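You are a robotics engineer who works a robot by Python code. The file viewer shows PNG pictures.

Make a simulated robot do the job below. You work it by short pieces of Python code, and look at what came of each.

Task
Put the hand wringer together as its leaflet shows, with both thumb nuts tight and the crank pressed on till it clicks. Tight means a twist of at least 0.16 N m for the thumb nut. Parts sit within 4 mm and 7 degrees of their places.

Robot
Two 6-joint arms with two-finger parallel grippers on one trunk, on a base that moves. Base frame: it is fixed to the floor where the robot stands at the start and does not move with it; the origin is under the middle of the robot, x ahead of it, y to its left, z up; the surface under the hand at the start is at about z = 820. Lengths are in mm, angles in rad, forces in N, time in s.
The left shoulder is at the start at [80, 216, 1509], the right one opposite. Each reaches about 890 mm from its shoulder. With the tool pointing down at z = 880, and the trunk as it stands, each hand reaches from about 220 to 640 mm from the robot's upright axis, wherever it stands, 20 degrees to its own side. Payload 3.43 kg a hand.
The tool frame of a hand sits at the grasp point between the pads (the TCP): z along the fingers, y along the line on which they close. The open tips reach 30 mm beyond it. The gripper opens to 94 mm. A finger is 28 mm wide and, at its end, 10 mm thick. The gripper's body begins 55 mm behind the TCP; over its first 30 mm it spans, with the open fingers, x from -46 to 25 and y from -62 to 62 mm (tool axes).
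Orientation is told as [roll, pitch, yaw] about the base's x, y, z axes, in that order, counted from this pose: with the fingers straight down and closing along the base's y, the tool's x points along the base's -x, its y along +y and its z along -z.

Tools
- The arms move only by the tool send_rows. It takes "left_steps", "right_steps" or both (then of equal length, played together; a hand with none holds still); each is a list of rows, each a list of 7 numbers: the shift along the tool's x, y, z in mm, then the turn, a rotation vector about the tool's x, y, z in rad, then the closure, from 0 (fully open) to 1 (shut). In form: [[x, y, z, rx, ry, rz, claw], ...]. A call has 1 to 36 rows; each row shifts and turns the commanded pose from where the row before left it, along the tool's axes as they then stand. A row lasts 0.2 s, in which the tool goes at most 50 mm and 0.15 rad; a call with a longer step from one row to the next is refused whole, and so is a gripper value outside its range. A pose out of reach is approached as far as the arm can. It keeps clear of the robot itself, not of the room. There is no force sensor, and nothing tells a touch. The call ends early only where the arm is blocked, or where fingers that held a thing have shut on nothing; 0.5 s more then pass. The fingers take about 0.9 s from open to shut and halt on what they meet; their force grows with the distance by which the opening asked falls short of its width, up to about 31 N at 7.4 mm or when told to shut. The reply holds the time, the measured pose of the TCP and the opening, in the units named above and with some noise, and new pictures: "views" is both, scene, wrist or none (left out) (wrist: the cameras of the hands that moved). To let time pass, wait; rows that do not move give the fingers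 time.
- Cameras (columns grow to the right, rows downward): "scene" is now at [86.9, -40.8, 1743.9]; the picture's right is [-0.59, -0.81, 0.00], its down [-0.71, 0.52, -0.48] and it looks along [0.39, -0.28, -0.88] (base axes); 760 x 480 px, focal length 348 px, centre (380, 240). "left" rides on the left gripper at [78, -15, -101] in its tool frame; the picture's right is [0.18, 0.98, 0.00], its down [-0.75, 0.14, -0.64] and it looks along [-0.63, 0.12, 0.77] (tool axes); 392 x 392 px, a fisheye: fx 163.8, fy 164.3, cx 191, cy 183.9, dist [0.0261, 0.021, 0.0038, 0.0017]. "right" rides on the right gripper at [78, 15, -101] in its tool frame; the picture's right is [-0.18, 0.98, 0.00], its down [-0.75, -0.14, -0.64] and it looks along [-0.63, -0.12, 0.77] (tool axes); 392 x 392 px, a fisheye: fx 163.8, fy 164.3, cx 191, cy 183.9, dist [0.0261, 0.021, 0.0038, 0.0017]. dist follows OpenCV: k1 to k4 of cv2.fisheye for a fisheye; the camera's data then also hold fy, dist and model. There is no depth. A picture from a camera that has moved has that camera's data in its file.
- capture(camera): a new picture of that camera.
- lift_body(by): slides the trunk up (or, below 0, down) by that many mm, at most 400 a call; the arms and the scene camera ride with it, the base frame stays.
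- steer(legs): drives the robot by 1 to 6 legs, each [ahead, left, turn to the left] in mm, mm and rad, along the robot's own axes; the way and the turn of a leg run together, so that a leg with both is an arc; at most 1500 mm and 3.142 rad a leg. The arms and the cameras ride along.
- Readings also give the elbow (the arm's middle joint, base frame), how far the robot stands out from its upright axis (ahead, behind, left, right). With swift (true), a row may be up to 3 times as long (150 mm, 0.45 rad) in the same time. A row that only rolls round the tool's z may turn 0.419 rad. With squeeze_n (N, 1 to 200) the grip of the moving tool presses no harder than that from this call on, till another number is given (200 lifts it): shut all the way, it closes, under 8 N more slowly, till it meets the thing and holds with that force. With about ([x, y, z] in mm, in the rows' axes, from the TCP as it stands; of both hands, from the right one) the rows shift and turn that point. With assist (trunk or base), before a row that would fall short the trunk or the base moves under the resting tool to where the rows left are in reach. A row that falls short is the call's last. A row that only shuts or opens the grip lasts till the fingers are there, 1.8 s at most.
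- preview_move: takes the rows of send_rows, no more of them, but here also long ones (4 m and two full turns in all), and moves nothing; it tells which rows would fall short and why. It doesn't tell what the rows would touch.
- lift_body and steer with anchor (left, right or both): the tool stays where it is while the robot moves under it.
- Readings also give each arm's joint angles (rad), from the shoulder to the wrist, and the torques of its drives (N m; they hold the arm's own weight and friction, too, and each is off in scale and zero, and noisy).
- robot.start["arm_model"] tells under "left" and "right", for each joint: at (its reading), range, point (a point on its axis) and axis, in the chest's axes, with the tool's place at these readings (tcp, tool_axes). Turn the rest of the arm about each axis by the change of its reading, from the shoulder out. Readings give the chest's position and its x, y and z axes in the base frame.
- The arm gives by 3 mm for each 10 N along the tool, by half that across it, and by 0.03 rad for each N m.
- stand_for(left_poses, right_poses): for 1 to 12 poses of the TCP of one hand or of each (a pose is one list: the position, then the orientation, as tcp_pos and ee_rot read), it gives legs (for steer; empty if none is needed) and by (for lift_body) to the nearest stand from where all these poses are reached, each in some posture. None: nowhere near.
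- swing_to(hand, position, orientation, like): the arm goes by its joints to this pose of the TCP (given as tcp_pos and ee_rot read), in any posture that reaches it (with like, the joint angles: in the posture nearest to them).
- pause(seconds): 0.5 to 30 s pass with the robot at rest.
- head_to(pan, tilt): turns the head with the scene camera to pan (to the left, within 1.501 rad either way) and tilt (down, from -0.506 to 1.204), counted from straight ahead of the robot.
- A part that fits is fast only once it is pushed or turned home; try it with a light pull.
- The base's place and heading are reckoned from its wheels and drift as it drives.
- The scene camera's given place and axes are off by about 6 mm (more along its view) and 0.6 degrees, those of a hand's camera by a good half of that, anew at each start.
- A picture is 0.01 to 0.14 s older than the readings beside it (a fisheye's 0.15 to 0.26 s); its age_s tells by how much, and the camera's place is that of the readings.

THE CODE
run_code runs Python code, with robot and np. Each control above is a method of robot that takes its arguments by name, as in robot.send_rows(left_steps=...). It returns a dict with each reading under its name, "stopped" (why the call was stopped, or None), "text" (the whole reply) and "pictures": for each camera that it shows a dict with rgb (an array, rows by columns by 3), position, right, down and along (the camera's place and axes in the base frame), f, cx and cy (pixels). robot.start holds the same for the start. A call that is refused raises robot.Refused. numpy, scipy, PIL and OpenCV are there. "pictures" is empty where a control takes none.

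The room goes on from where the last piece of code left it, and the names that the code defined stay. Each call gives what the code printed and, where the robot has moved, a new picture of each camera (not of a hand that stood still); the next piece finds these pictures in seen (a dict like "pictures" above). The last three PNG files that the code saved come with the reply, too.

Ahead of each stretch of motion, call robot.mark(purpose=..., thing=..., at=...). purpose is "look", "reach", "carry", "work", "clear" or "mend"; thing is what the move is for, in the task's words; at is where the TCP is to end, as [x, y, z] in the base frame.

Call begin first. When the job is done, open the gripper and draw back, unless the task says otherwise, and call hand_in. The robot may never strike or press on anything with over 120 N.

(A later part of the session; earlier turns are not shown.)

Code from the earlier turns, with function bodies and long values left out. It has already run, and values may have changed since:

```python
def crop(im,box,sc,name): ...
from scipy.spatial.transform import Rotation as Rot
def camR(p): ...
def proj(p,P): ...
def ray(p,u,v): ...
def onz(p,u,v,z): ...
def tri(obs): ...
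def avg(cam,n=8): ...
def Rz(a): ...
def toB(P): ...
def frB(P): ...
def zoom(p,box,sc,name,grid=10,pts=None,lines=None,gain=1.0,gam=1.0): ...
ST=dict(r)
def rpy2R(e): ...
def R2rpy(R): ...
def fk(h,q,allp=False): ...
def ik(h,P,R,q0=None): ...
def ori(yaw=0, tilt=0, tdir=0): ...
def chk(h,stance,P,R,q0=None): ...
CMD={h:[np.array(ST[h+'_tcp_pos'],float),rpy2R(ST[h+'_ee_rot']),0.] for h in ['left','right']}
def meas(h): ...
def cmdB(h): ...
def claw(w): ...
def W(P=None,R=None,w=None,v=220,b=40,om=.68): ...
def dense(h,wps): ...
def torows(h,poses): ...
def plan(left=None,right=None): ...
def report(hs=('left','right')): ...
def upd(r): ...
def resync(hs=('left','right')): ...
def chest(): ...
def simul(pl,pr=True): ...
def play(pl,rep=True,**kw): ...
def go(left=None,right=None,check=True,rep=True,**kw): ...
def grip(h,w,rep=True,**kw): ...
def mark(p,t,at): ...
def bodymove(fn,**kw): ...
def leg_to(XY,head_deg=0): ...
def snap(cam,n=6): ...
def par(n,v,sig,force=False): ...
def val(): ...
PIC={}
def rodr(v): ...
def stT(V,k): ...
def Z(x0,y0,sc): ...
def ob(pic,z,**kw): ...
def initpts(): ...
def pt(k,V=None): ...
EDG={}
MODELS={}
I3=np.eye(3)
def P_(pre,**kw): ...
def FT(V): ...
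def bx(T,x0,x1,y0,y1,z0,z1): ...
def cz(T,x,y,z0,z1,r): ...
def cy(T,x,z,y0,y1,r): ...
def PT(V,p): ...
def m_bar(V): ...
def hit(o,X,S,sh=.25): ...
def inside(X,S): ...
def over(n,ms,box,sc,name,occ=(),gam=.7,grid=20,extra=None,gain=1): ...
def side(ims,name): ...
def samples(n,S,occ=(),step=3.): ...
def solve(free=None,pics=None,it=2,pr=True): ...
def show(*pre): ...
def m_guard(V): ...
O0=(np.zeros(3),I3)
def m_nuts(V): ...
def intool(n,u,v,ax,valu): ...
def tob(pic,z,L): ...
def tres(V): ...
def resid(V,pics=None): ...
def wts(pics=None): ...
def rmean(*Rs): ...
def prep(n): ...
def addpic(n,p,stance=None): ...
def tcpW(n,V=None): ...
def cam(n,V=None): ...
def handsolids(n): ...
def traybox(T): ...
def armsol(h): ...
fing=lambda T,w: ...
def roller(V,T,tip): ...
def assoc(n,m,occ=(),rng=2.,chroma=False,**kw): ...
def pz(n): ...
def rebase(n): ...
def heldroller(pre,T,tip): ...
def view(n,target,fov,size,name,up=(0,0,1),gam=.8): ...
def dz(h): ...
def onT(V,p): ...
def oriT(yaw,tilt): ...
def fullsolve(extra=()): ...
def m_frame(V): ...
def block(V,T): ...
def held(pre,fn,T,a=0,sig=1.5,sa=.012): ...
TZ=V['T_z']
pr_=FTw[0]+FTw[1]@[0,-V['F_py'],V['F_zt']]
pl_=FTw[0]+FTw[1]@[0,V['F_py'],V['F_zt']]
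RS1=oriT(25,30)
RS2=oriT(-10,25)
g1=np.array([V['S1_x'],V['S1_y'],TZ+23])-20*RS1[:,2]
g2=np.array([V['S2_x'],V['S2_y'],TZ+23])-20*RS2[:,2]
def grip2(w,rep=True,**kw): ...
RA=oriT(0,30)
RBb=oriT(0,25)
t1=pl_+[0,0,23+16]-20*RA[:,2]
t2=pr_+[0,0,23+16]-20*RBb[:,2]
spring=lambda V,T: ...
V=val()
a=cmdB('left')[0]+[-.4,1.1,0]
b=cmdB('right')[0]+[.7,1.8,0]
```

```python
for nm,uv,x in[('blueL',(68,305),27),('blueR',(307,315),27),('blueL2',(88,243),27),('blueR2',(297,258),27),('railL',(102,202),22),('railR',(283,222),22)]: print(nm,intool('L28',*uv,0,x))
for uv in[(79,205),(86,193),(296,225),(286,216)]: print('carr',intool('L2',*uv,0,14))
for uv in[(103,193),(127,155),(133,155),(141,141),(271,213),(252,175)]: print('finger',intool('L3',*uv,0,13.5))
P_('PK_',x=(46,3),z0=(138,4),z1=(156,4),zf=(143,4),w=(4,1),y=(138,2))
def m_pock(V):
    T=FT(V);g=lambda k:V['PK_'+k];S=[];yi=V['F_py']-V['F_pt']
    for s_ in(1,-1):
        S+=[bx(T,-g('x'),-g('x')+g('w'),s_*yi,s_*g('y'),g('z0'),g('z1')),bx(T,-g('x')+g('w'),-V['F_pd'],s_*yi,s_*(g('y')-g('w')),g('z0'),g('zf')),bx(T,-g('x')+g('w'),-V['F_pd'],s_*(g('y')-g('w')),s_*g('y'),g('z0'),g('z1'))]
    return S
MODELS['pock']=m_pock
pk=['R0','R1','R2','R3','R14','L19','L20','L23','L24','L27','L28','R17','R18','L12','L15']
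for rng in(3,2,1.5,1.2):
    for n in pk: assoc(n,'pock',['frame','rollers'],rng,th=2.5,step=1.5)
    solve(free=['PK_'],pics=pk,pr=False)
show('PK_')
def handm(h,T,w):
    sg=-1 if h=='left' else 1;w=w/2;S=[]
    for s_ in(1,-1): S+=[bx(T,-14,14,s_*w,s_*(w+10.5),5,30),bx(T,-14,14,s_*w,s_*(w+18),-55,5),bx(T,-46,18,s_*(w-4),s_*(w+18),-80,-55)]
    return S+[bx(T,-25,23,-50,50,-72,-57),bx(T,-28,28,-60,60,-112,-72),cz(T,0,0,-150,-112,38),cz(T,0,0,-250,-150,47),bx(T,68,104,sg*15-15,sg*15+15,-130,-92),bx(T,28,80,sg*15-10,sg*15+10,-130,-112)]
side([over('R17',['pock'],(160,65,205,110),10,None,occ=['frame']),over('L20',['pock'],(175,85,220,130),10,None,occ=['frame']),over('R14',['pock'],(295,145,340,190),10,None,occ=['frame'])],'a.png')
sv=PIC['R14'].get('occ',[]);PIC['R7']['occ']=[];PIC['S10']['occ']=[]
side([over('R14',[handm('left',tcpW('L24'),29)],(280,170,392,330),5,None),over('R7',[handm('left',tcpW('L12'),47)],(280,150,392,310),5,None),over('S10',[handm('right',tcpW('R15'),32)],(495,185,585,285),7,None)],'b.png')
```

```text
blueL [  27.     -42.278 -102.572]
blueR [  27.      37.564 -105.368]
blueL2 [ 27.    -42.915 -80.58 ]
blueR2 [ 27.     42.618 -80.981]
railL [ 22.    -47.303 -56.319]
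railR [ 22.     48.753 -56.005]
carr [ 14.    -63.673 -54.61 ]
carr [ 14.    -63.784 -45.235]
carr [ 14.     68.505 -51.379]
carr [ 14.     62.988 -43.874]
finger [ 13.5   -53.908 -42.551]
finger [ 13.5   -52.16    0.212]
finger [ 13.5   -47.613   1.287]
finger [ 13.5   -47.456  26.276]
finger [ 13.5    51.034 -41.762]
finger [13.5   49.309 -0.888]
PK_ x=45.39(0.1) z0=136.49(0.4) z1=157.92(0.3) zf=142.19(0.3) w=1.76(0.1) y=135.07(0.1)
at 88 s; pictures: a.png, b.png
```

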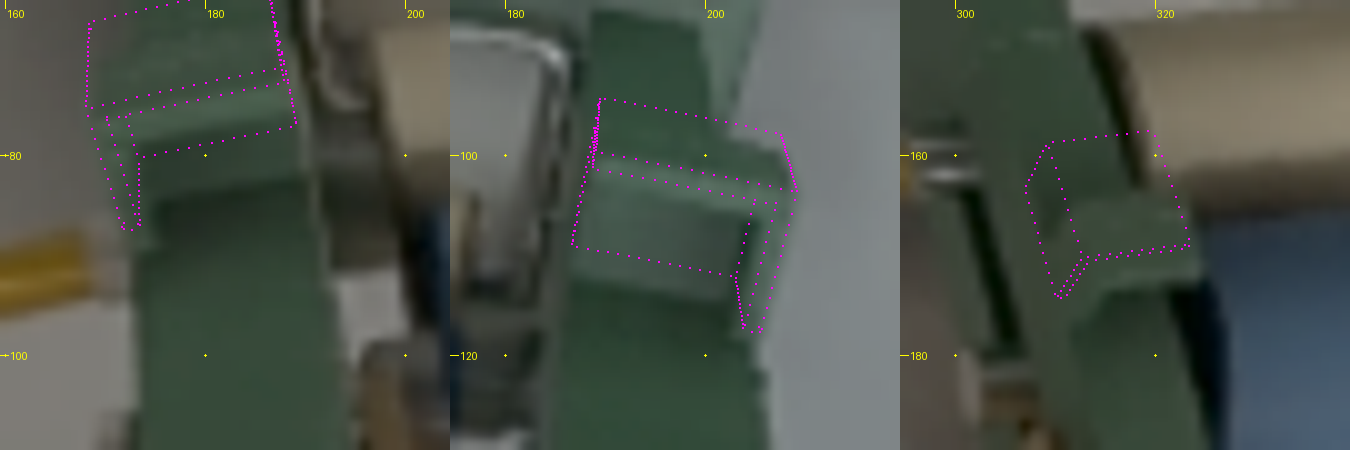

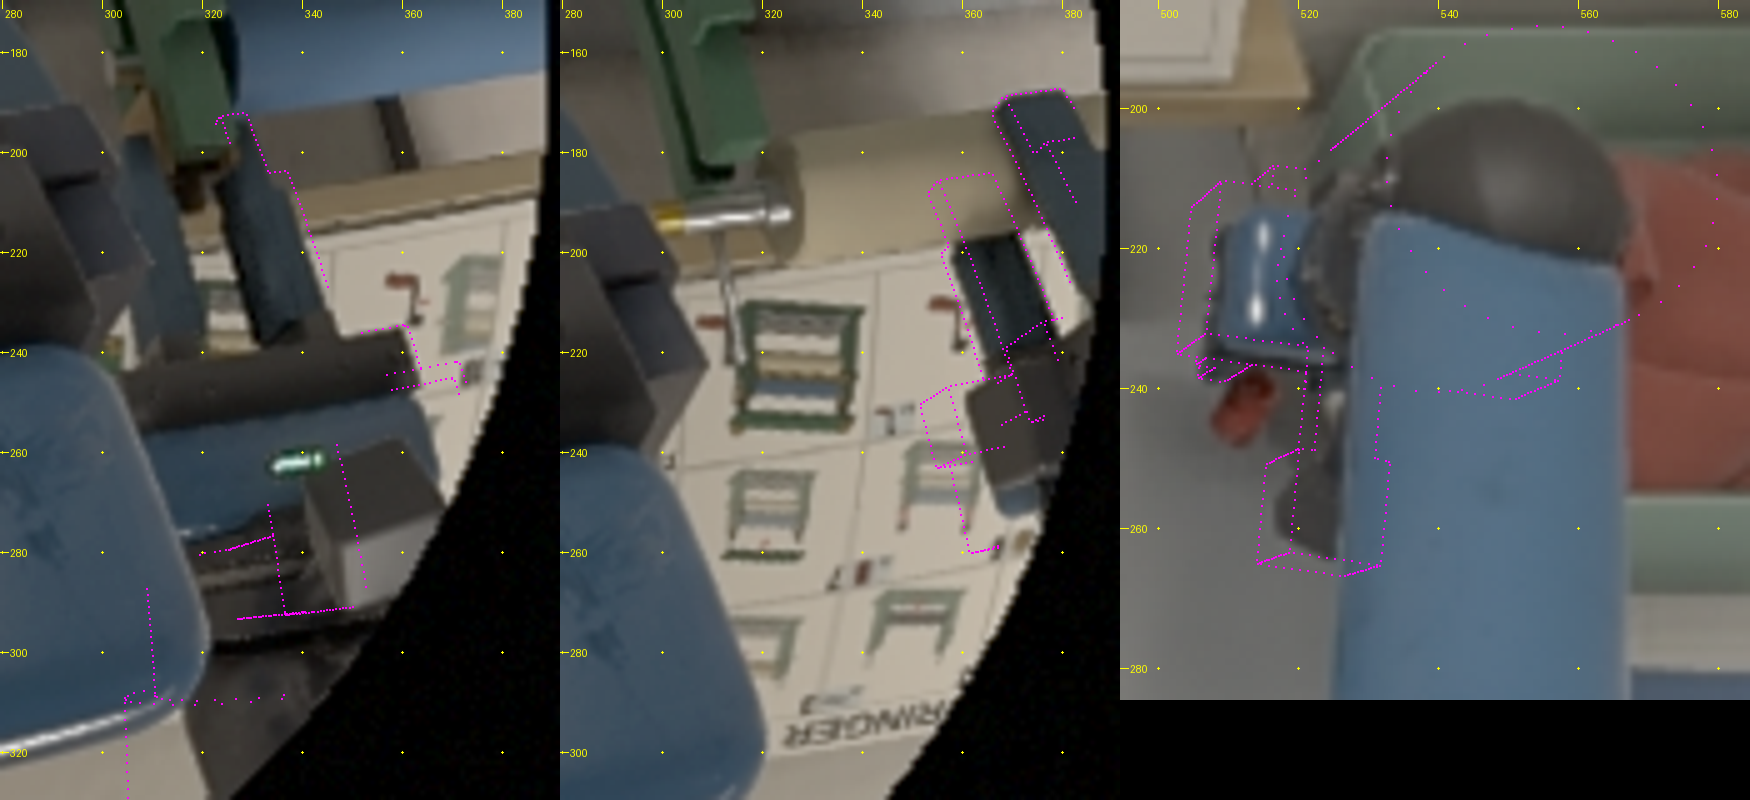

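```python
P_('PK_',x=(46,2),z0=(151,2),z1=(164,2),zf=(155,2),w=(3,.7),y=(136,2))
for rng in(2,1.5,1.2):
    for n in pk: assoc(n,'pock',['frame','rollers'],rng,th=2.5,step=1.5)
    solve(free=['PK_'],pics=pk,pr=False)
show('PK_')
def handm(h,T,w):
    sg=-1 if h=='left' else 1;w=w/2;S=[]
    for s_ in(1,-1): S+=[bx(T,-14,14,s_*w,s_*(w+10.5),1,30),bx(T,-14,14,s_*w,s_*(w+16),-55,1),bx(T,-20,18,s_*(w-4),s_*(w+19),-70,-44)]
    return S+[bx(T,-46,23,-48,48,-78,-56),bx(T,-28,28,-50,50,-112,-78),cz(T,0,0,-150,-112,36),cz(T,0,0,-240,-150,42),bx(T,68,104,sg*15-15,sg*15+15,-130,-92),bx(T,28,80,sg*15-10,sg*15+10,-130,-112)]
side([over('R17',['pock'],(160,55,205,100),10,None,occ=['frame']),over('L20',['pock'],(175,85,220,130),10,None,occ=['frame']),over('R14',['pock'],(295,145,340,190),10,None,occ=['frame'])],'a.png')
def overn(n,*a,**k):
    sv=PIC[n].get('occ',[]),PIC[n].get('excl',[]);PIC[n]['occ']=[];PIC[n]['excl']=[]
    try: return over(n,*a,**k)
    finally: PIC[n]['occ'],PIC[n]['excl']=sv
side([overn('R4',[handm('left',tcpW('L7'),56)],(320,140,392,260),7,None,gam=.5),overn('R8',[handm('left',tcpW('L13'),47)],(320,130,392,250),7,None,gam=.5),overn('S2',[handm('left',tcpW('L2'),94)],(210,260,270,345),9,None,gam=.5)],'b.png')
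```

```text
PK_ x=46.39(0.09) z0=148.57(0.2) z1=163.21(0.2) zf=152.87(0.2) w=2.84(0.1) y=134.54(0.09)
at 88 s; pictures: a.png, b.png
```

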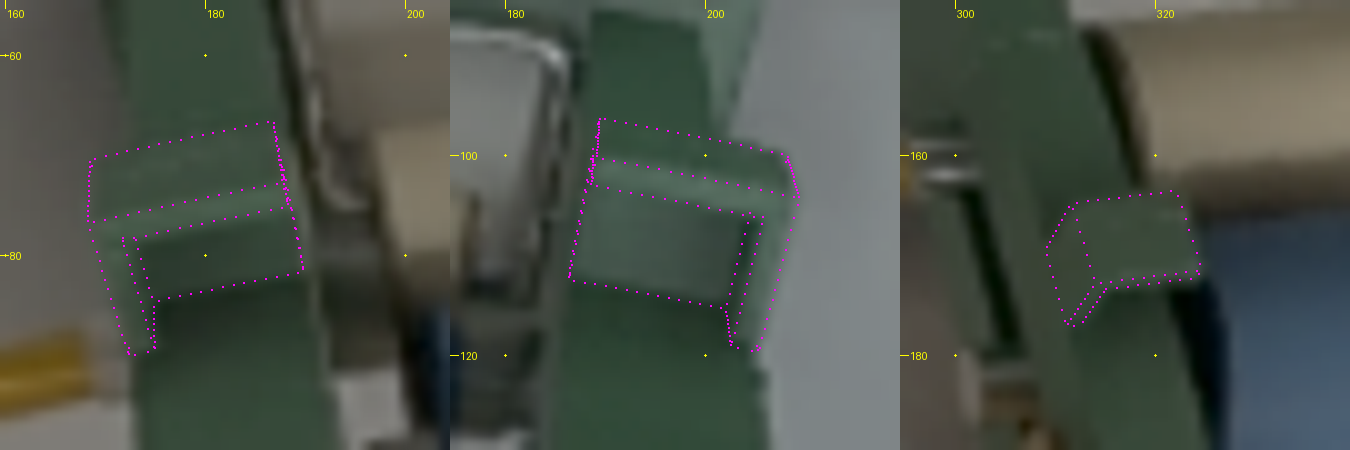

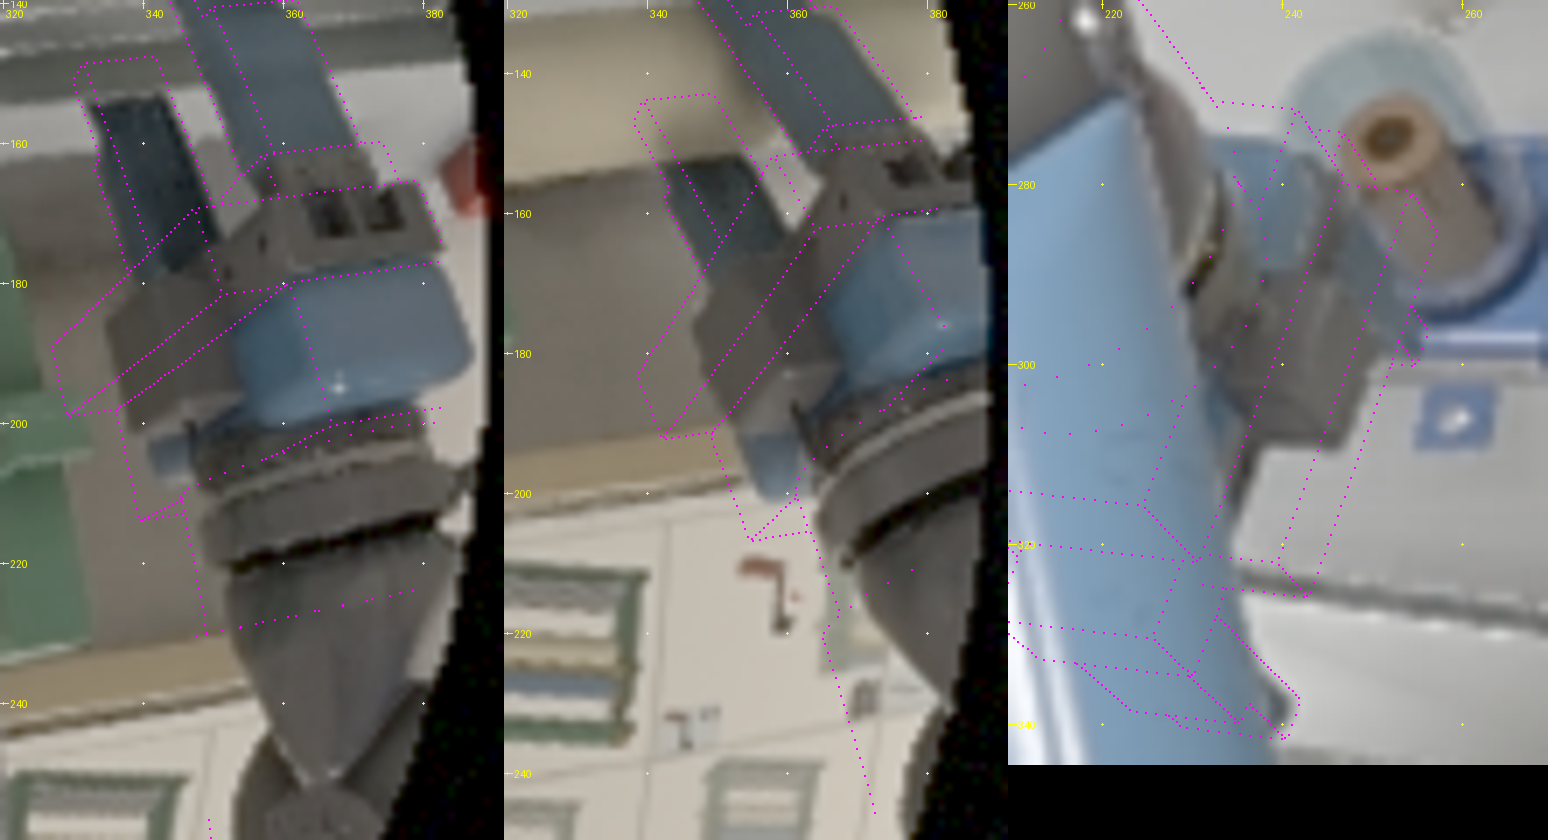

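```python
def handm(h,T,w):
    sg=-1 if h=='left' else 1;w=w/2;S=[]
    for s_ in(1,-1): S+=[bx(T,-14,14,s_*w,s_*(w+10.5),1,30),bx(T,-14,14,s_*w,s_*(w+16),-55,1),bx(T,-16,16,s_*(w+0),s_*(w+19),-70,-44)]
    return S+[bx(T,-25,25,-49,49,-78,-55),bx(T,-46,0,-20,20,-95,-55),bx(T,-26,26,-50,50,-112,-78),cz(T,0,0,-150,-112,38),cz(T,0,0,-240,-150,42),bx(T,68,104,sg*15-15,sg*15+15,-130,-92),bx(T,28,80,sg*15-10,sg*15+10,-130,-112)]
def surf(S,d=5):
    out=[]
    for k,c,R,h in S:
        if k=='box':
            g=[np.linspace(-1,1,int(2*x/d)+2) for x in h];U=np.stack(np.meshgrid(*g),-1).reshape(-1,3);U=U[(abs(U)==1).any(1)]
        else:
            an=np.linspace(0,2*np.pi,int(6.3*h[0]/d)+8);U=np.array([[np.cos(a)*q,np.sin(a)*q,t] for a in an for t in np.linspace(-1,1,int(2*h[2]/d)+2) for q in((1,) if abs(t)<1 else(1,.5,0))])
        out.append(c+(U*h)@R.T)
    return np.concatenate(out)
def sdf(X,S):
    D=np.full(len(X),1e9)
    for k,c,R,h in S:
        l=(X-c)@R;q=abs(l)-h if k=='box' else np.c_[np.hypot(l[:,0],l[:,1])-h[0],abs(l[:,2])-h[2]]
        D=np.minimum(D,np.linalg.norm(np.maximum(q,0),axis=1)+np.minimum(q.max(1),0))
    return D
lf=Rot.from_euler('y',np.arctan2(150,290)).as_matrix()
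OB={'shelf':[bx(O0,718,905,-184,300,1015,1037),('box',np.array([812,58,1182.]),lf,np.array([4,225,170.]))],'table':[bx(O0,360,905,-700,1500,790,821.5),bx(O0,903,950,-700,1500,700,2000)],
    'filter':[cz(O0,610,522,820,945,32),bx(O0,570,650,465,580,820,865),cz(O0,724,559,820,890,18)],'redtray':[bx(O0,697,850,333,428,820,852)],'basin':[bx(O0,645,900,-600,-283,820,886)]}
def clear(pl,models=('frame','pock','rollers','blocks','springs'),load=None):
    V=val();O=dict(OB);O.update({m:MODELS[m](V) for m in models})
    for h,ps in pl.items():
        P0,R0_=cmdB(h);ps=[(P0,R0_,CMD[h][2])]+list(ps);res={}
        for i in range(1,len(ps)):
            Xl=surf(handm(h,O0,max(94*(1-ps[i][2]),ST[h+'_opening'] if ps[i][2]>.99 else 0))+(load or []))
            for t in(.5,1):
                P=ps[i-1][0]*(1-t)+ps[i][0]*t;R=ps[i][1] if t==1 else rmean(ps[i-1][1],ps[i][1]);X=P+Xl@R.T
                for k,S in O.items():
                    d=sdf(X,S).min()
                    if d<res.get(k,(1e9,))[0]: res[k]=(round(float(d),1),i)
        print(h,len(ps)-1,{k:v for k,v in res.items() if v[0]<40})
V=val();show('B_')
RBar=oriT(-90+np.degrees(V['B_a']),18);bg=np.array([V['B_x'],V['B_y']+15,V['B_z']-6.5]);bp=bg-19*RBar[:,2]
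Pl,Rl=cmdB('left');Pr,Rr=cmdB('right')
wl=[W(Pl-55*Rl[:,2]+[0,0,4],w=32,v=120,b=12),W(Pl+[-75,0,62],w=36,b=25),W([505,250,1050],oriT(-45,25),w=50,b=40),W(bp-85*RBar[:,2]+[-18,0,0],oriT(-85,18),w=65,b=25),W(bp-42*RBar[:,2],RBar,v=120)]
wr=[W(Pr+[-14,0,42],w=32,v=100,b=10),W([612,-110,1108],b=30,v=120),W([618,-190,1090],oriT(0,22),v=120)]
sv=CMD['left'][2],CMD['right'][2];CMD['left'][2]=CMD['right'][2]=claw(32)
pl=plan(wl+[W(bp)],wr);simul(pl);clear(pl)
CMD['left'][2],CMD['right'][2]=sv
```

```text
B_ x=550.74(0.2) y=208.93(0.2) z=870.59(0.5) a=0.0026(0.001) hx=28.96(0.06) hy=144.53(0.2) t=13.98(0.3) hr=3.63(0.1)
left 18 rows maxerr 0.0 at 2 qend [-0.21  0.21  0.    1.44  0.31 -1.59 -1.34] qmin [-0.49  0.05  0.    1.44 -0.24 -1.91 -1.34] qmax [-0.16  0.32  0.    2.22  0.32 -1.59  0.35] elbow low [ 182.  372. 1074.]
right 18 rows maxerr 0.0 at 17 qend [ 0.33  0.37  0.    1.88  0.13 -1.88 -0.27] qmin [-0.01  0.28  0.    1.88 -0.   -1.9  -0.27] qmax [ 0.33  0.37  0.    2.03  0.13 -1.78  0.  ] elbow low [ 263.  -46. 1096.]
left 18 {'table': (27.8, 18), 'frame': (6.9, 18), 'pock': (16.5, 18), 'rollers': (26.5, 18), 'blocks': (12.3, 1), 'springs': (6.5, 1)}
right 18 {'frame': (12.9, 6), 'rollers': (30.3, 1), 'blocks': (10.1, 1), 'springs': (6.6, 3)}
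at 88 s; pictures: none, as the robot has not moved
```

```python
mark('clear','springs',Pl+[-75,0,62])
grip2(32,rep=False)
mark('reach','top bar',bp)
go(left=wl,right=wr)
addpic('L29',snap('left'));addpic('R19',snap('right'))
ALL=['frame','pock','tray','rollers','blocks','springs']
def reg(n,extra=(),rngs=(2,1.3),bar=True,free=()):
    oc=ALL+list(extra)+(['bar'] if bar else [])
    for rng in rngs:
        for m in['frame','pock','blocks']+(['bar'] if bar else []): assoc(n,m,[o for o in oc if o!=m],rng,th=3,step=2 if m!='bar' else 3)
        solve(free=[f'p{n}_']+list(free),pics=[n],pr=False)
    return pz(n)
reg('L29');reg('R19')
side([over('L29',['bar','frame'],(130,0,330,220),4,None,occ=['rollers']),over('R19',['frame','blocks','springs'],(270,90,350,200),8,None,occ=['rollers'])],'a.png')
```

```text
left B [552.1 242.2 921.9] rpy [ -0.2 -18.3 -89.5] err [ 1.4 -0.6 -0.2] [-0.34  0.16  0.33] open 65.0 
   q [-0.182, 0.204, 0.0, 1.583, 0.316, -1.719, -1.321] tau [-2.66, 13.97, 0.96, 7.96, 0.49, -0.14, 0.14]
right B [ 618.2 -188.7 1089.5] rpy [  0.1 -22.2   0.3] err [ 0.2  1.3 -0.5] [ 0.05 -0.23  0.34] open 32.5 
   q [0.332, 0.368, 0.0, 1.883, 0.133, -1.881, -0.274] tau [1.11, 14.14, 0.25, 4.03, -0.07, 0.48, 0.03]
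L29 tcp [550.7  241.18 922.92] [ -0.15 -18.28 -89.46]
R19 tcp [ 618.87 -189.18 1089.28] [ -0.02 -22.21   0.3 ]
at 93 s; pictures: scene, right, left, a.png
```

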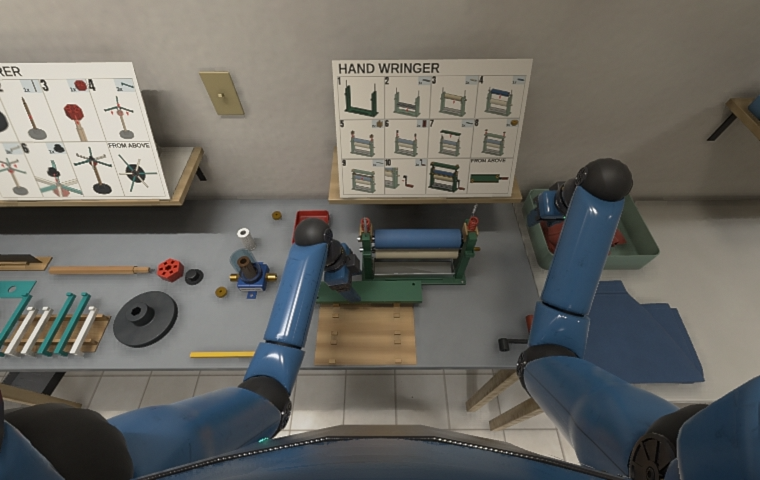

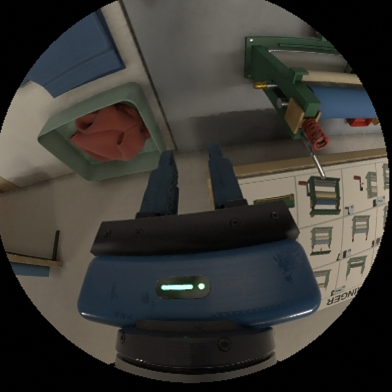

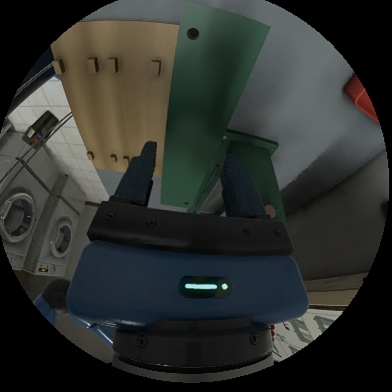

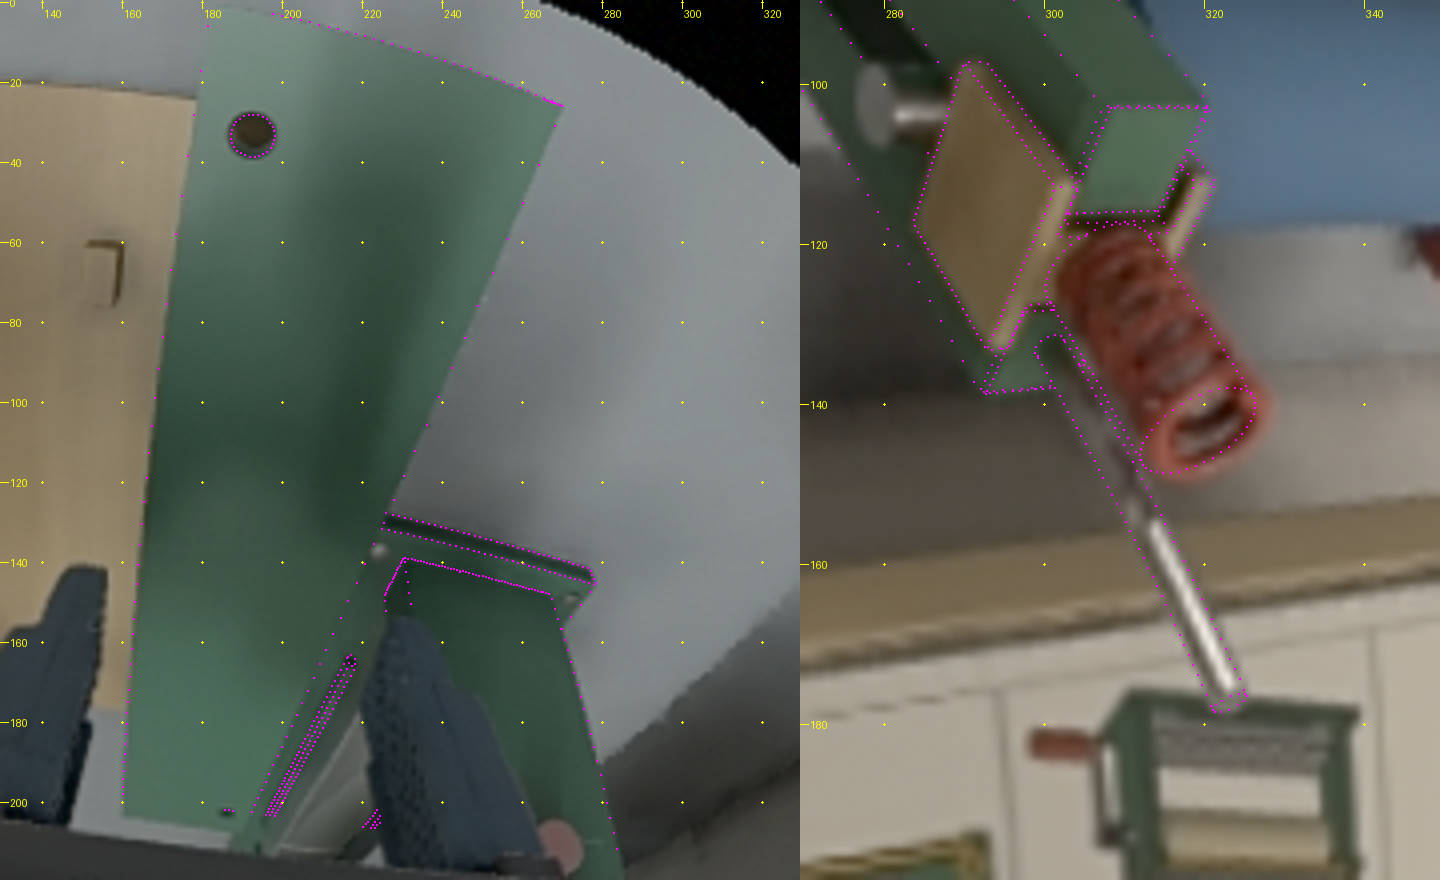

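```python
rebase('L29')
go(left=[W(bp,RBar,v=80)])
grip('left',0,squeeze_n=200)
addpic('L30',snap('left'))
mark('carry','top bar',[635,100,1085])
go(left=[W(bp+[0,4,28],v=100,b=10),W(bp+[-28,-5,60],v=150,b=20),W([530,150,1000])])
bodymove(robot.lift_body,by=74,anchor='right')
addpic('L31',snap('left'));addpic('R20',snap('right'));addpic('S11',snap('scene'));report()
side([zoom(PIC['L30'],(130,0,330,220),3.5,None),zoom(PIC['L31'],(130,0,330,220),3.5,None)],'a.png')
```

```text
left B [551.1 231.2 881.6] rpy [  0.1 -17.7 -90. ] err [ 0.3  1.4 -0.6] [ 0.3  -0.11 -0.15] open 65.0 
   q [-0.211, 0.202, 0.0, 1.457, 0.302, -1.592, -1.344] tau [-2.27, 13.46, 1.56, 8.53, 0.44, -0.31, 0.24]
left B [551.3 231.2 881.6] rpy [  0.  -17.7 -90. ] err [ 0.6  1.4 -0.6] [ 0.3   0.   -0.19] open 57.2 
   q [-0.211, 0.204, 0.0, 1.454, 0.302, -1.592, -1.342] tau [-1.79, 14.78, 1.19, 8.28, 0.66, -0.06, 0.14]
left B [529.  152.6 998.3] rpy [  0.2 -17.8 -90. ] err [-1.   2.6 -1.7] [ 0.18 -0.22 -0.06] open 57.2 
   q [-0.401, 0.26, 0.0, 1.751, 0.298, -1.869, -1.059] tau [-1.96, 15.55, 1.29, 9.14, 0.69, 0.02, 0.19]
chest [  51.6  168.9 1507.2] head -0.37
left B [ 528.9  151.6 1072.3] rpy [  0.1 -17.8 -90. ] err [0. 0. 0.] [0. 0. 0.] open 57.2 
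   q [-0.401, 0.257, 0.0, 1.749, 0.298, -1.866, -1.061] tau [-2.31, 16.21, 1.3, 8.82, 0.58, -0.13, 0.2]
right B [ 621.3 -190.1 1088. ] rpy [  0.1 -21.9   0.3] err [0. 0. 0.] [0. 0. 0.] open 32.5 
   q [0.332, 0.281, 0.0, 1.756, 0.127, -1.672, -0.304] tau [1.09, 13.32, 0.28, 4.4, 0.1, 0.34, 0.02]
at 99 s; pictures: scene, left, a.png
```

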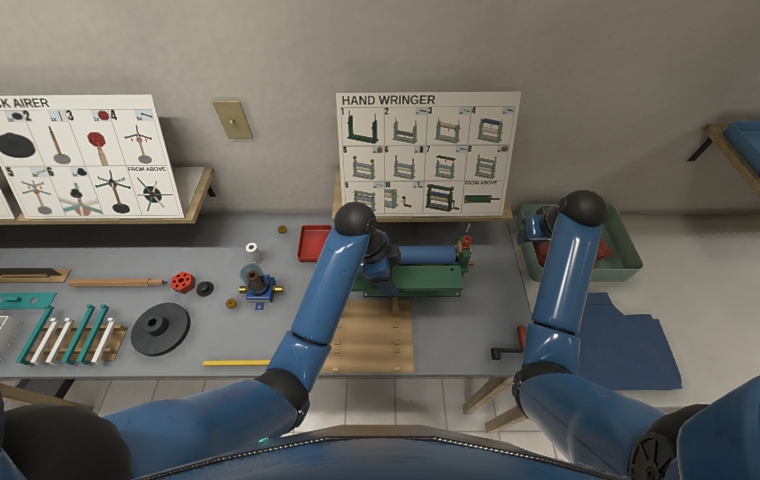

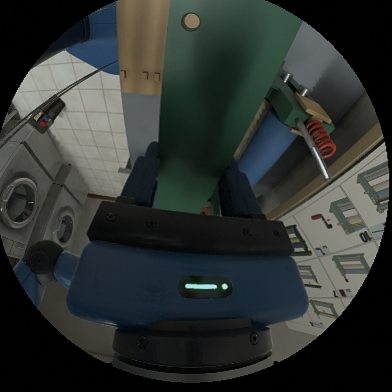

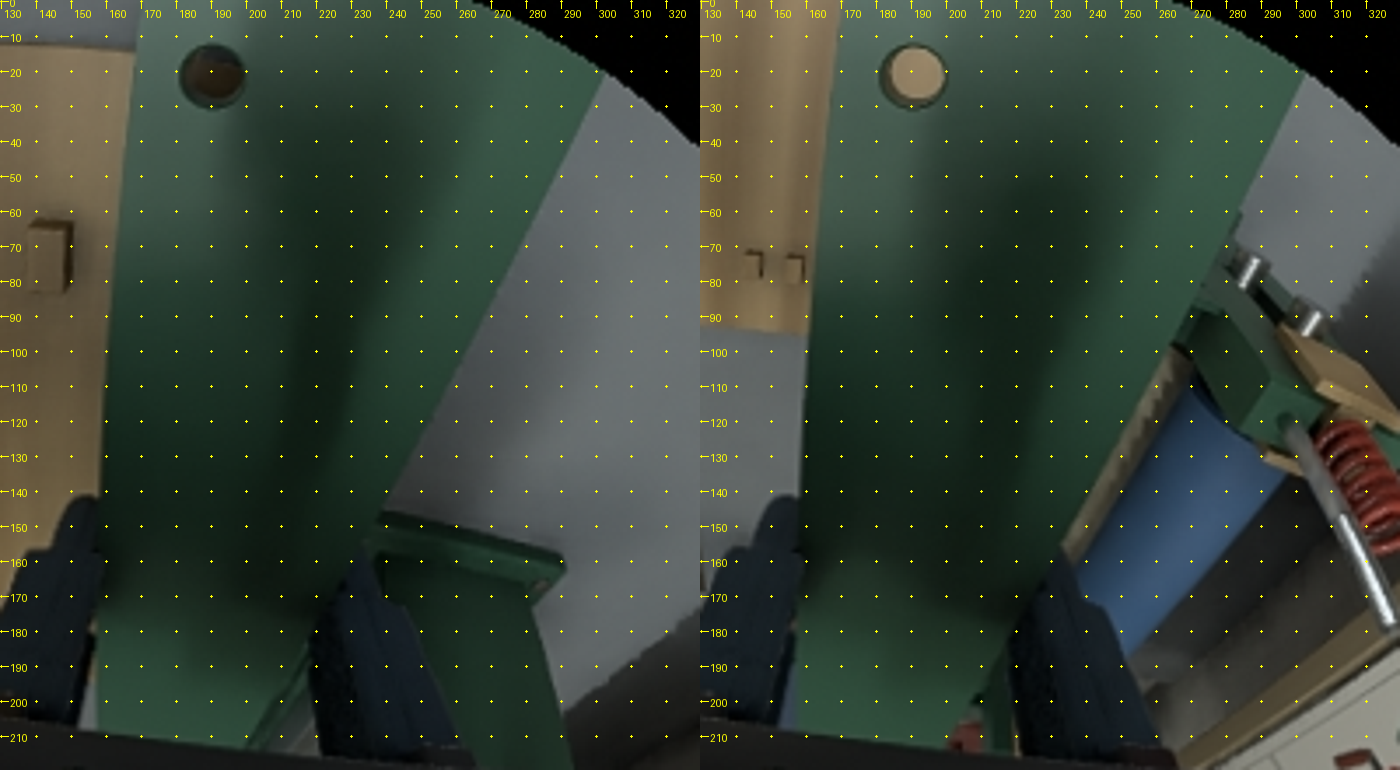

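```python
P_('B_',hr=(4,.1))
barf=lambda V,T:[bx(T,-V['B_hx'],V['B_hx'],-V['B_hy'],V['B_hy'],-V['B_t'],0)]+[cz(T,-s_*V['F_sx'],s_*V['F_py'],-.01,.01,V['B_hr']) for s_ in (1,-1)]
P30,R30=reg('L30');V=val();bl=R30.T@(PT(V,'B_')[0]-P30);print(bl)
P31,R31=tcpW('L31');held('BA_',barf,P31+R31@bl)
for rng in(2,1.3):
    assoc('L31','BA_',[],rng,step=2);reg('L31',['BA_'],(rng,),False,['BA_'])
show('BA_');V=val();P31,R31=tcpW('L31');Tb=PT(V,'BA_');bl=R31.T@(Tb[0]-P31);blR=R31.T@Tb[1];print(bl)
rebase('L31')
Rt=FT(V)[1]@blR.T;zst=V['T_z']+V['F_zst'];tp=np.array([V['F_x'],V['F_y'],zst+4.5+14])-Rt@bl;print(tp,np.degrees(R2rpy(Rt)))
go(left=[W([560,tp[1]+12,tp[2]+16],b=35),W(tp+[-1,0,17],Rt,v=140,b=6),W(tp+[-1,0,0],v=50)])
addpic('L32',snap('left'));addpic('R21',snap('right'));addpic('S12',snap('scene'));PIC['S12']['occ']=PIC['R21']['occ']=armsol('left')
P,R=tcpW('L32');held('BB_',barf,P+R@bl)
ps=['L32','R21']
for rng in(3,2,1.3):
    for n in ps:
        assoc(n,'BB_',[],rng,step=2)
        for m in['frame','pock','blocks']: assoc(n,m,[o for o in ALL+['BB_'] if o!=m],rng,th=3,step=2)
    solve(free=['BB_','pL32_','pR21_'],pics=ps,pr=False)
show('BB_');pz('L32')
side([over('L32',['frame','BB_'],(150,0,230,80),9,None),over('R21',['frame','BB_'],(270,130,380,220),8,None,occ=['rollers'])],'a.png')
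```

```text
L30 tcp [550.88 230.12 881.57] [  0.14 -17.67 -90.16]
[-16.86   -0.125  16.891]
L31 tcp [ 528.64  151.1  1071.42] [  0.09 -17.84 -90.05]
L31 tcp [ 528.73  151.13 1071.29] [  0.07 -17.87 -90.07]
BA_ x=528.31(0.4) y=129.41(0.2) z=1060.39(0.7) a=-0.0018(0.003) rx=-0.0060(0.006) ry=0.0036(0.01)
[-17.326  -0.41   17.038]
[ 635.711  101.128 1120.732] [  0.285 -17.532 -89.998]
left B [ 634.3  102.8 1121.1] rpy [  0.4 -17.3 -90.2] err [-0.4  1.6  0.4] [ 0.23 -0.11 -0.18] open 57.2 
   q [-0.412, 0.62, 0.0, 1.332, 0.281, -1.812, -1.073] tau [-2.15, 22.82, 1.54, 8.66, 0.57, 0.04, 0.12]
BB_ x=634.26(0.4) y=80.84(0.5) z=1110.44(0.4) a=-0.0021(0.003) rx=0.0018(0.003) ry=-0.0024(0.006)
L32 tcp [ 634.73  102.57 1121.03] [  0.42 -17.3  -90.24]
at 100 s; pictures: scene, left, a.png
```

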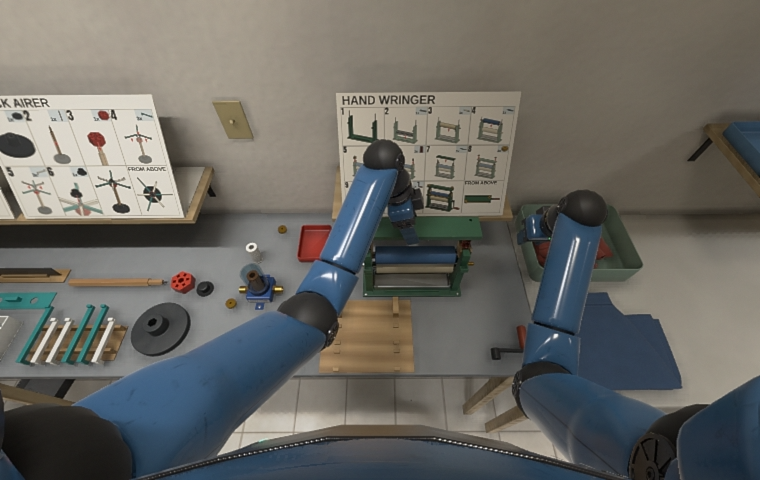

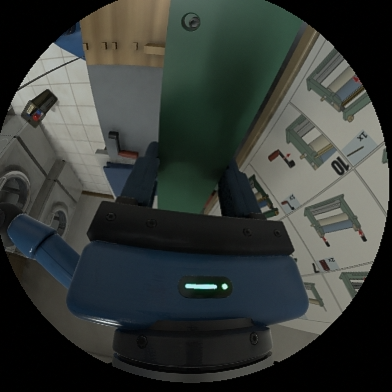

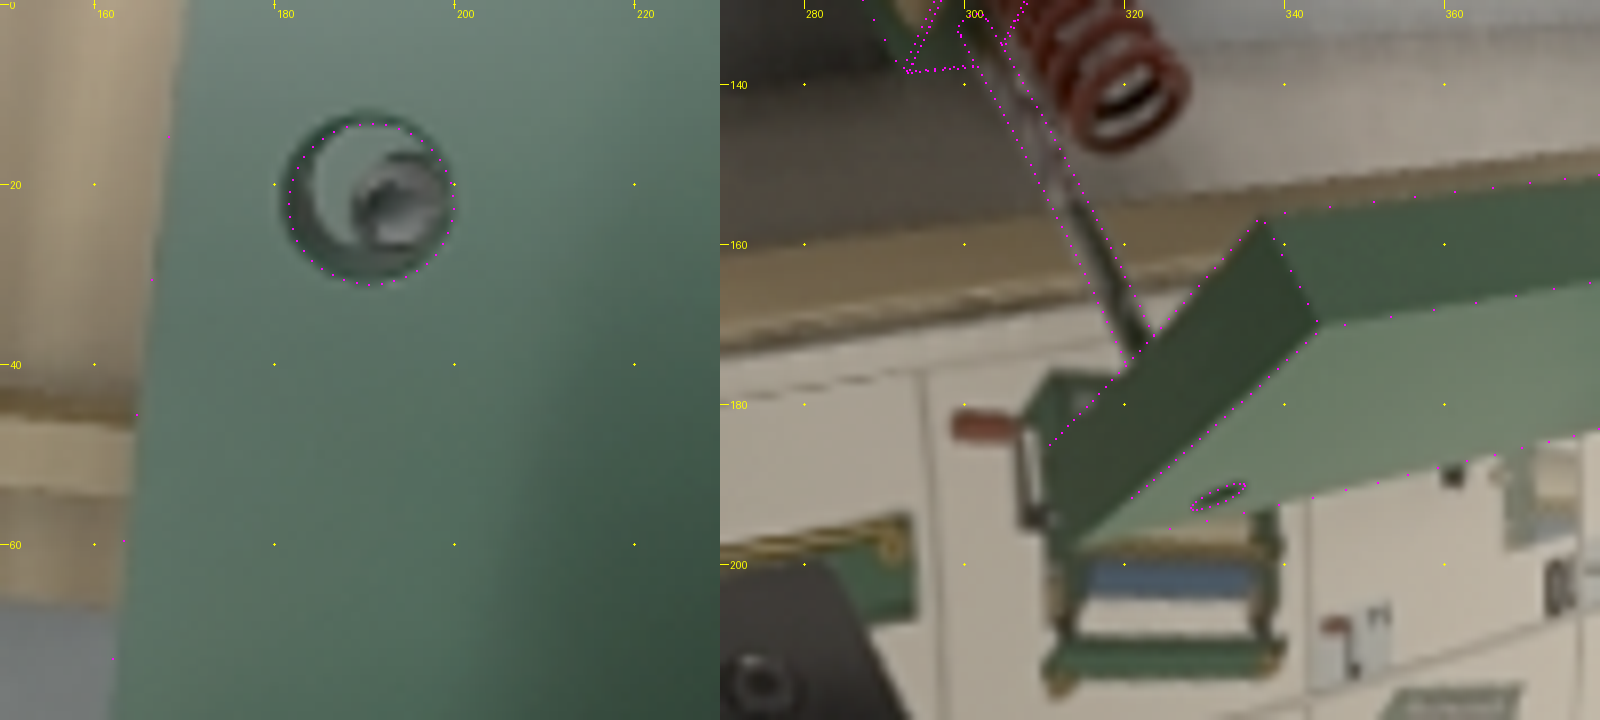

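```python
c=cam('L32');V=val();Tb=PT(V,'BB_')
hl=onz(c,190.2,21.4,V['BB_z']);sl=onz(c,194.5,22.0,zst);print('hole',hl,'stud',sl,sl-hl)
for s_ in(1,-1):
    l=np.array([-s_*V['F_sx'],s_*V['F_py'],0]);print(s_,FT(V)[0]+FT(V)[1]@l-Tb[0]-Tb[1]@l)
c=cam('R21');print(onz(c,*Z(270,130,8)(1218-720,496),V['BB_z']-.2),FT(V)[0]+FT(V)[1]@l)
P,R=tcpW('L32');print(P+R@bl,Rot.from_matrix(R@blR).as_rotvec())
```

```text
hole [ 615.431  205.849 1110.439] stud [ 617.093  204.886 1091.203] [  1.662  -0.962 -19.236]
1 [   0.802   -1.416 -288.749]
-1 [   1.45    -1.319 -288.401]
[ 652.418  -44.059 1110.239] [654.241 -45.126 821.864]
[ 634.356   80.965 1109.909] [ 0.004 -0.002 -0.003]
at 100 s; pictures: none, as the robot has not moved
```

```python
rebase('L32');P=cmdB('left')[0]+[1.6,-1.1,0]
go(left=[W(P+[0,0,-2],v=15,b=.5),W(P+[0,0,-12],v=35)])
a=snap('left');ok=dz('left')<2.5
if ok: go(left=[W(P+[0,0,-36.5],v=45)])
addpic('L33',snap('left'));addpic('R22',snap('right'))
side([zoom(a,(170,0,215,45),9,None),zoom(PIC['L33'],(170,0,215,45),9,None),over('R22',['frame',barf(V,(np.array([V['F_x'],V['F_y'],1074]),I3))],(270,100,380,200),8,None,occ=['rollers'])],'a.png')
```

```text
left B [ 636.2  100.2 1110.3] rpy [  0.4 -17.3 -90.2] err [-0.1 -1.3  1.3] [-0.01  0.02  0.03] open 57.2 
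   q [-0.414, 0.616, 0.0, 1.299, 0.279, -1.777, -1.08] tau [-2.34, 21.59, 1.21, 9.04, 0.53, -0.01, 0.17]
left B [ 636.4  101.1 1085.9] rpy [  0.6 -17.5 -90.2] err [ 0.1 -0.3  1.4] [-0.24 -0.15  0.08] open 57.2 
   q [-0.412, 0.599, 0.0, 1.255, 0.281, -1.714, -1.1] tau [-2.11, 21.14, 1.8, 8.24, 0.36, -0.36, 0.17]
at 103 s; pictures: scene, left, a.png
```

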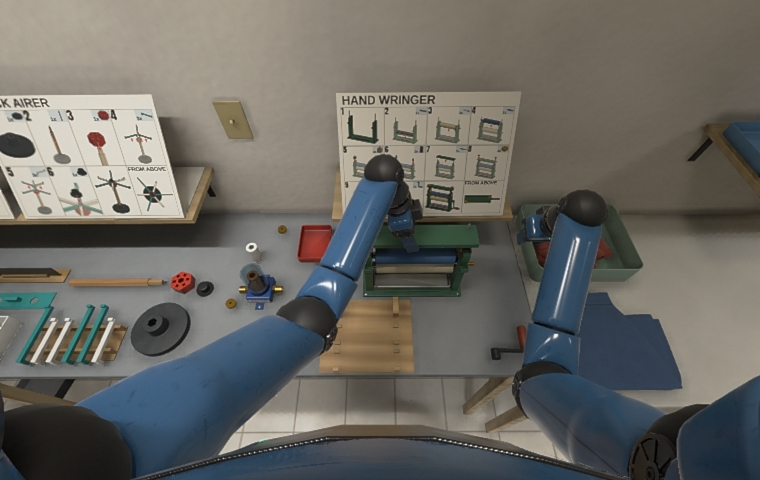

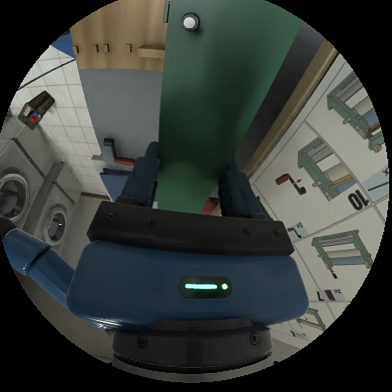

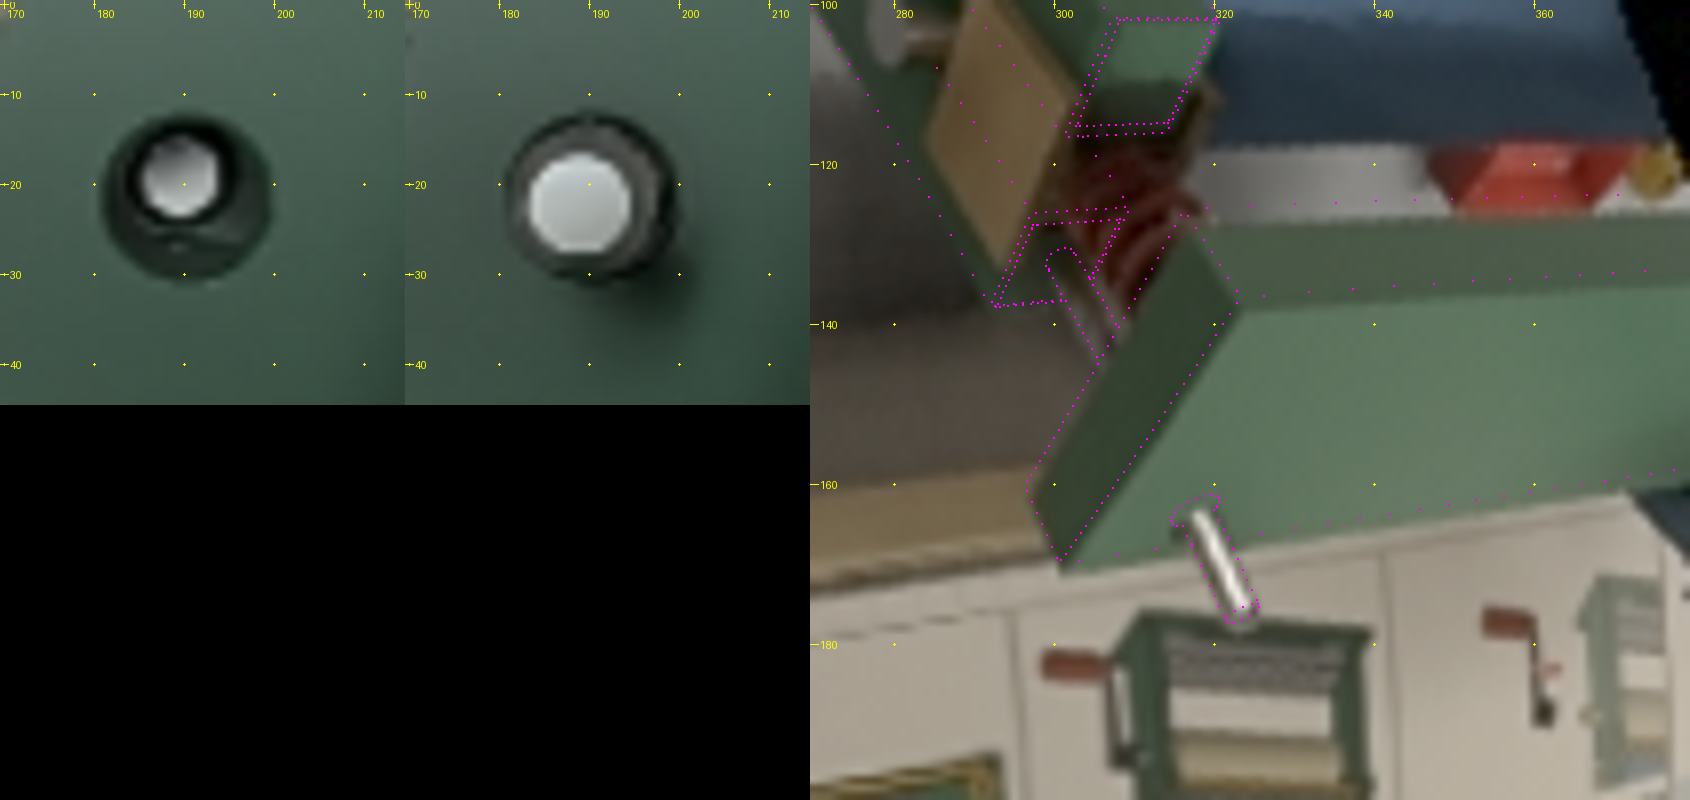

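```python
z=Z(0,0,3)
print('leaflet TR',tri([(cam('S4'),*Z(325,20,6)(1306,66)),(cam('R1'),*z(143,877))]),'BR',tri([(cam('S4'),*Z(325,20,6)(1160,963)),(cam('R1'),*z(148,466))]))
V=val();MODELS['top']=lambda V:barf(V,(np.array([V['F_x']+V['TB_x'],V['F_y']+V['TB_y'],V['TB_z']]),rodr([V['TB_rx'],V['TB_ry'],V['F_a']+V['TB_a']])))
P_('TB_',x=(0,.7),y=(0,.7),z=(1075,2),rx=(0,.004),ry=(0,.04),a=(0,.005))
ALL=['frame','pock','tray','rollers','blocks','springs','top']
n1=np.array([V['N_x1'],V['N_y1'],V['T_z']+33]);RN=ori(-30)
Pl,Rl=cmdB('left')
wl=[W(Pl-42*Rl[:,2],v=120,b=12),W([555,150,1112],b=40),W([530,420,1020],oriT(-60,8),w=50,b=70),W(n1+[-10,0,110],RN,w=40,b=30),W(n1+[0,0,32],v=140)]
sv=CMD['left'][2];CMD['left'][2]=claw(68)
pl=plan(wl+[W(n1)]);simul(pl);clear(pl,ALL)
CMD['left'][2]=sv
side([zoom(PIC['L25'],(165,138,190,168),16,None),zoom(PIC['L4'],(295,30,345,80),10,None),zoom(PIC['L22'],(60,135,100,175),12,None)],'a.png')
```

```text
leaflet TR (array([ 865.919, -148.979, 1304.935]), [array([0.5, 0. ]), array([ 0.4, -0. ])]) BR (array([ 722.302, -152.356, 1041.816]), [array([-0.1, -0. ]), array([-0.1, -0. ])])
left 19 rows maxerr 0.0 at 2 qend [ 0.47  0.5   0.    0.71 -0.   -1.21 -0.99] qmin [-0.41  0.12  0.    0.71 -0.   -1.96 -1.14] qmax [ 0.47  0.6   0.    1.85  0.29 -1.21 -0.99] elbow low [ 212.  392. 1152.]
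left 19 {'table': (3.4, 19), 'filter': (0.6, 19), 'frame': (15.2, 5), 'springs': (32.8, 5), 'top': (3.6, 4)}
at 103 s; pictures: a.png
```

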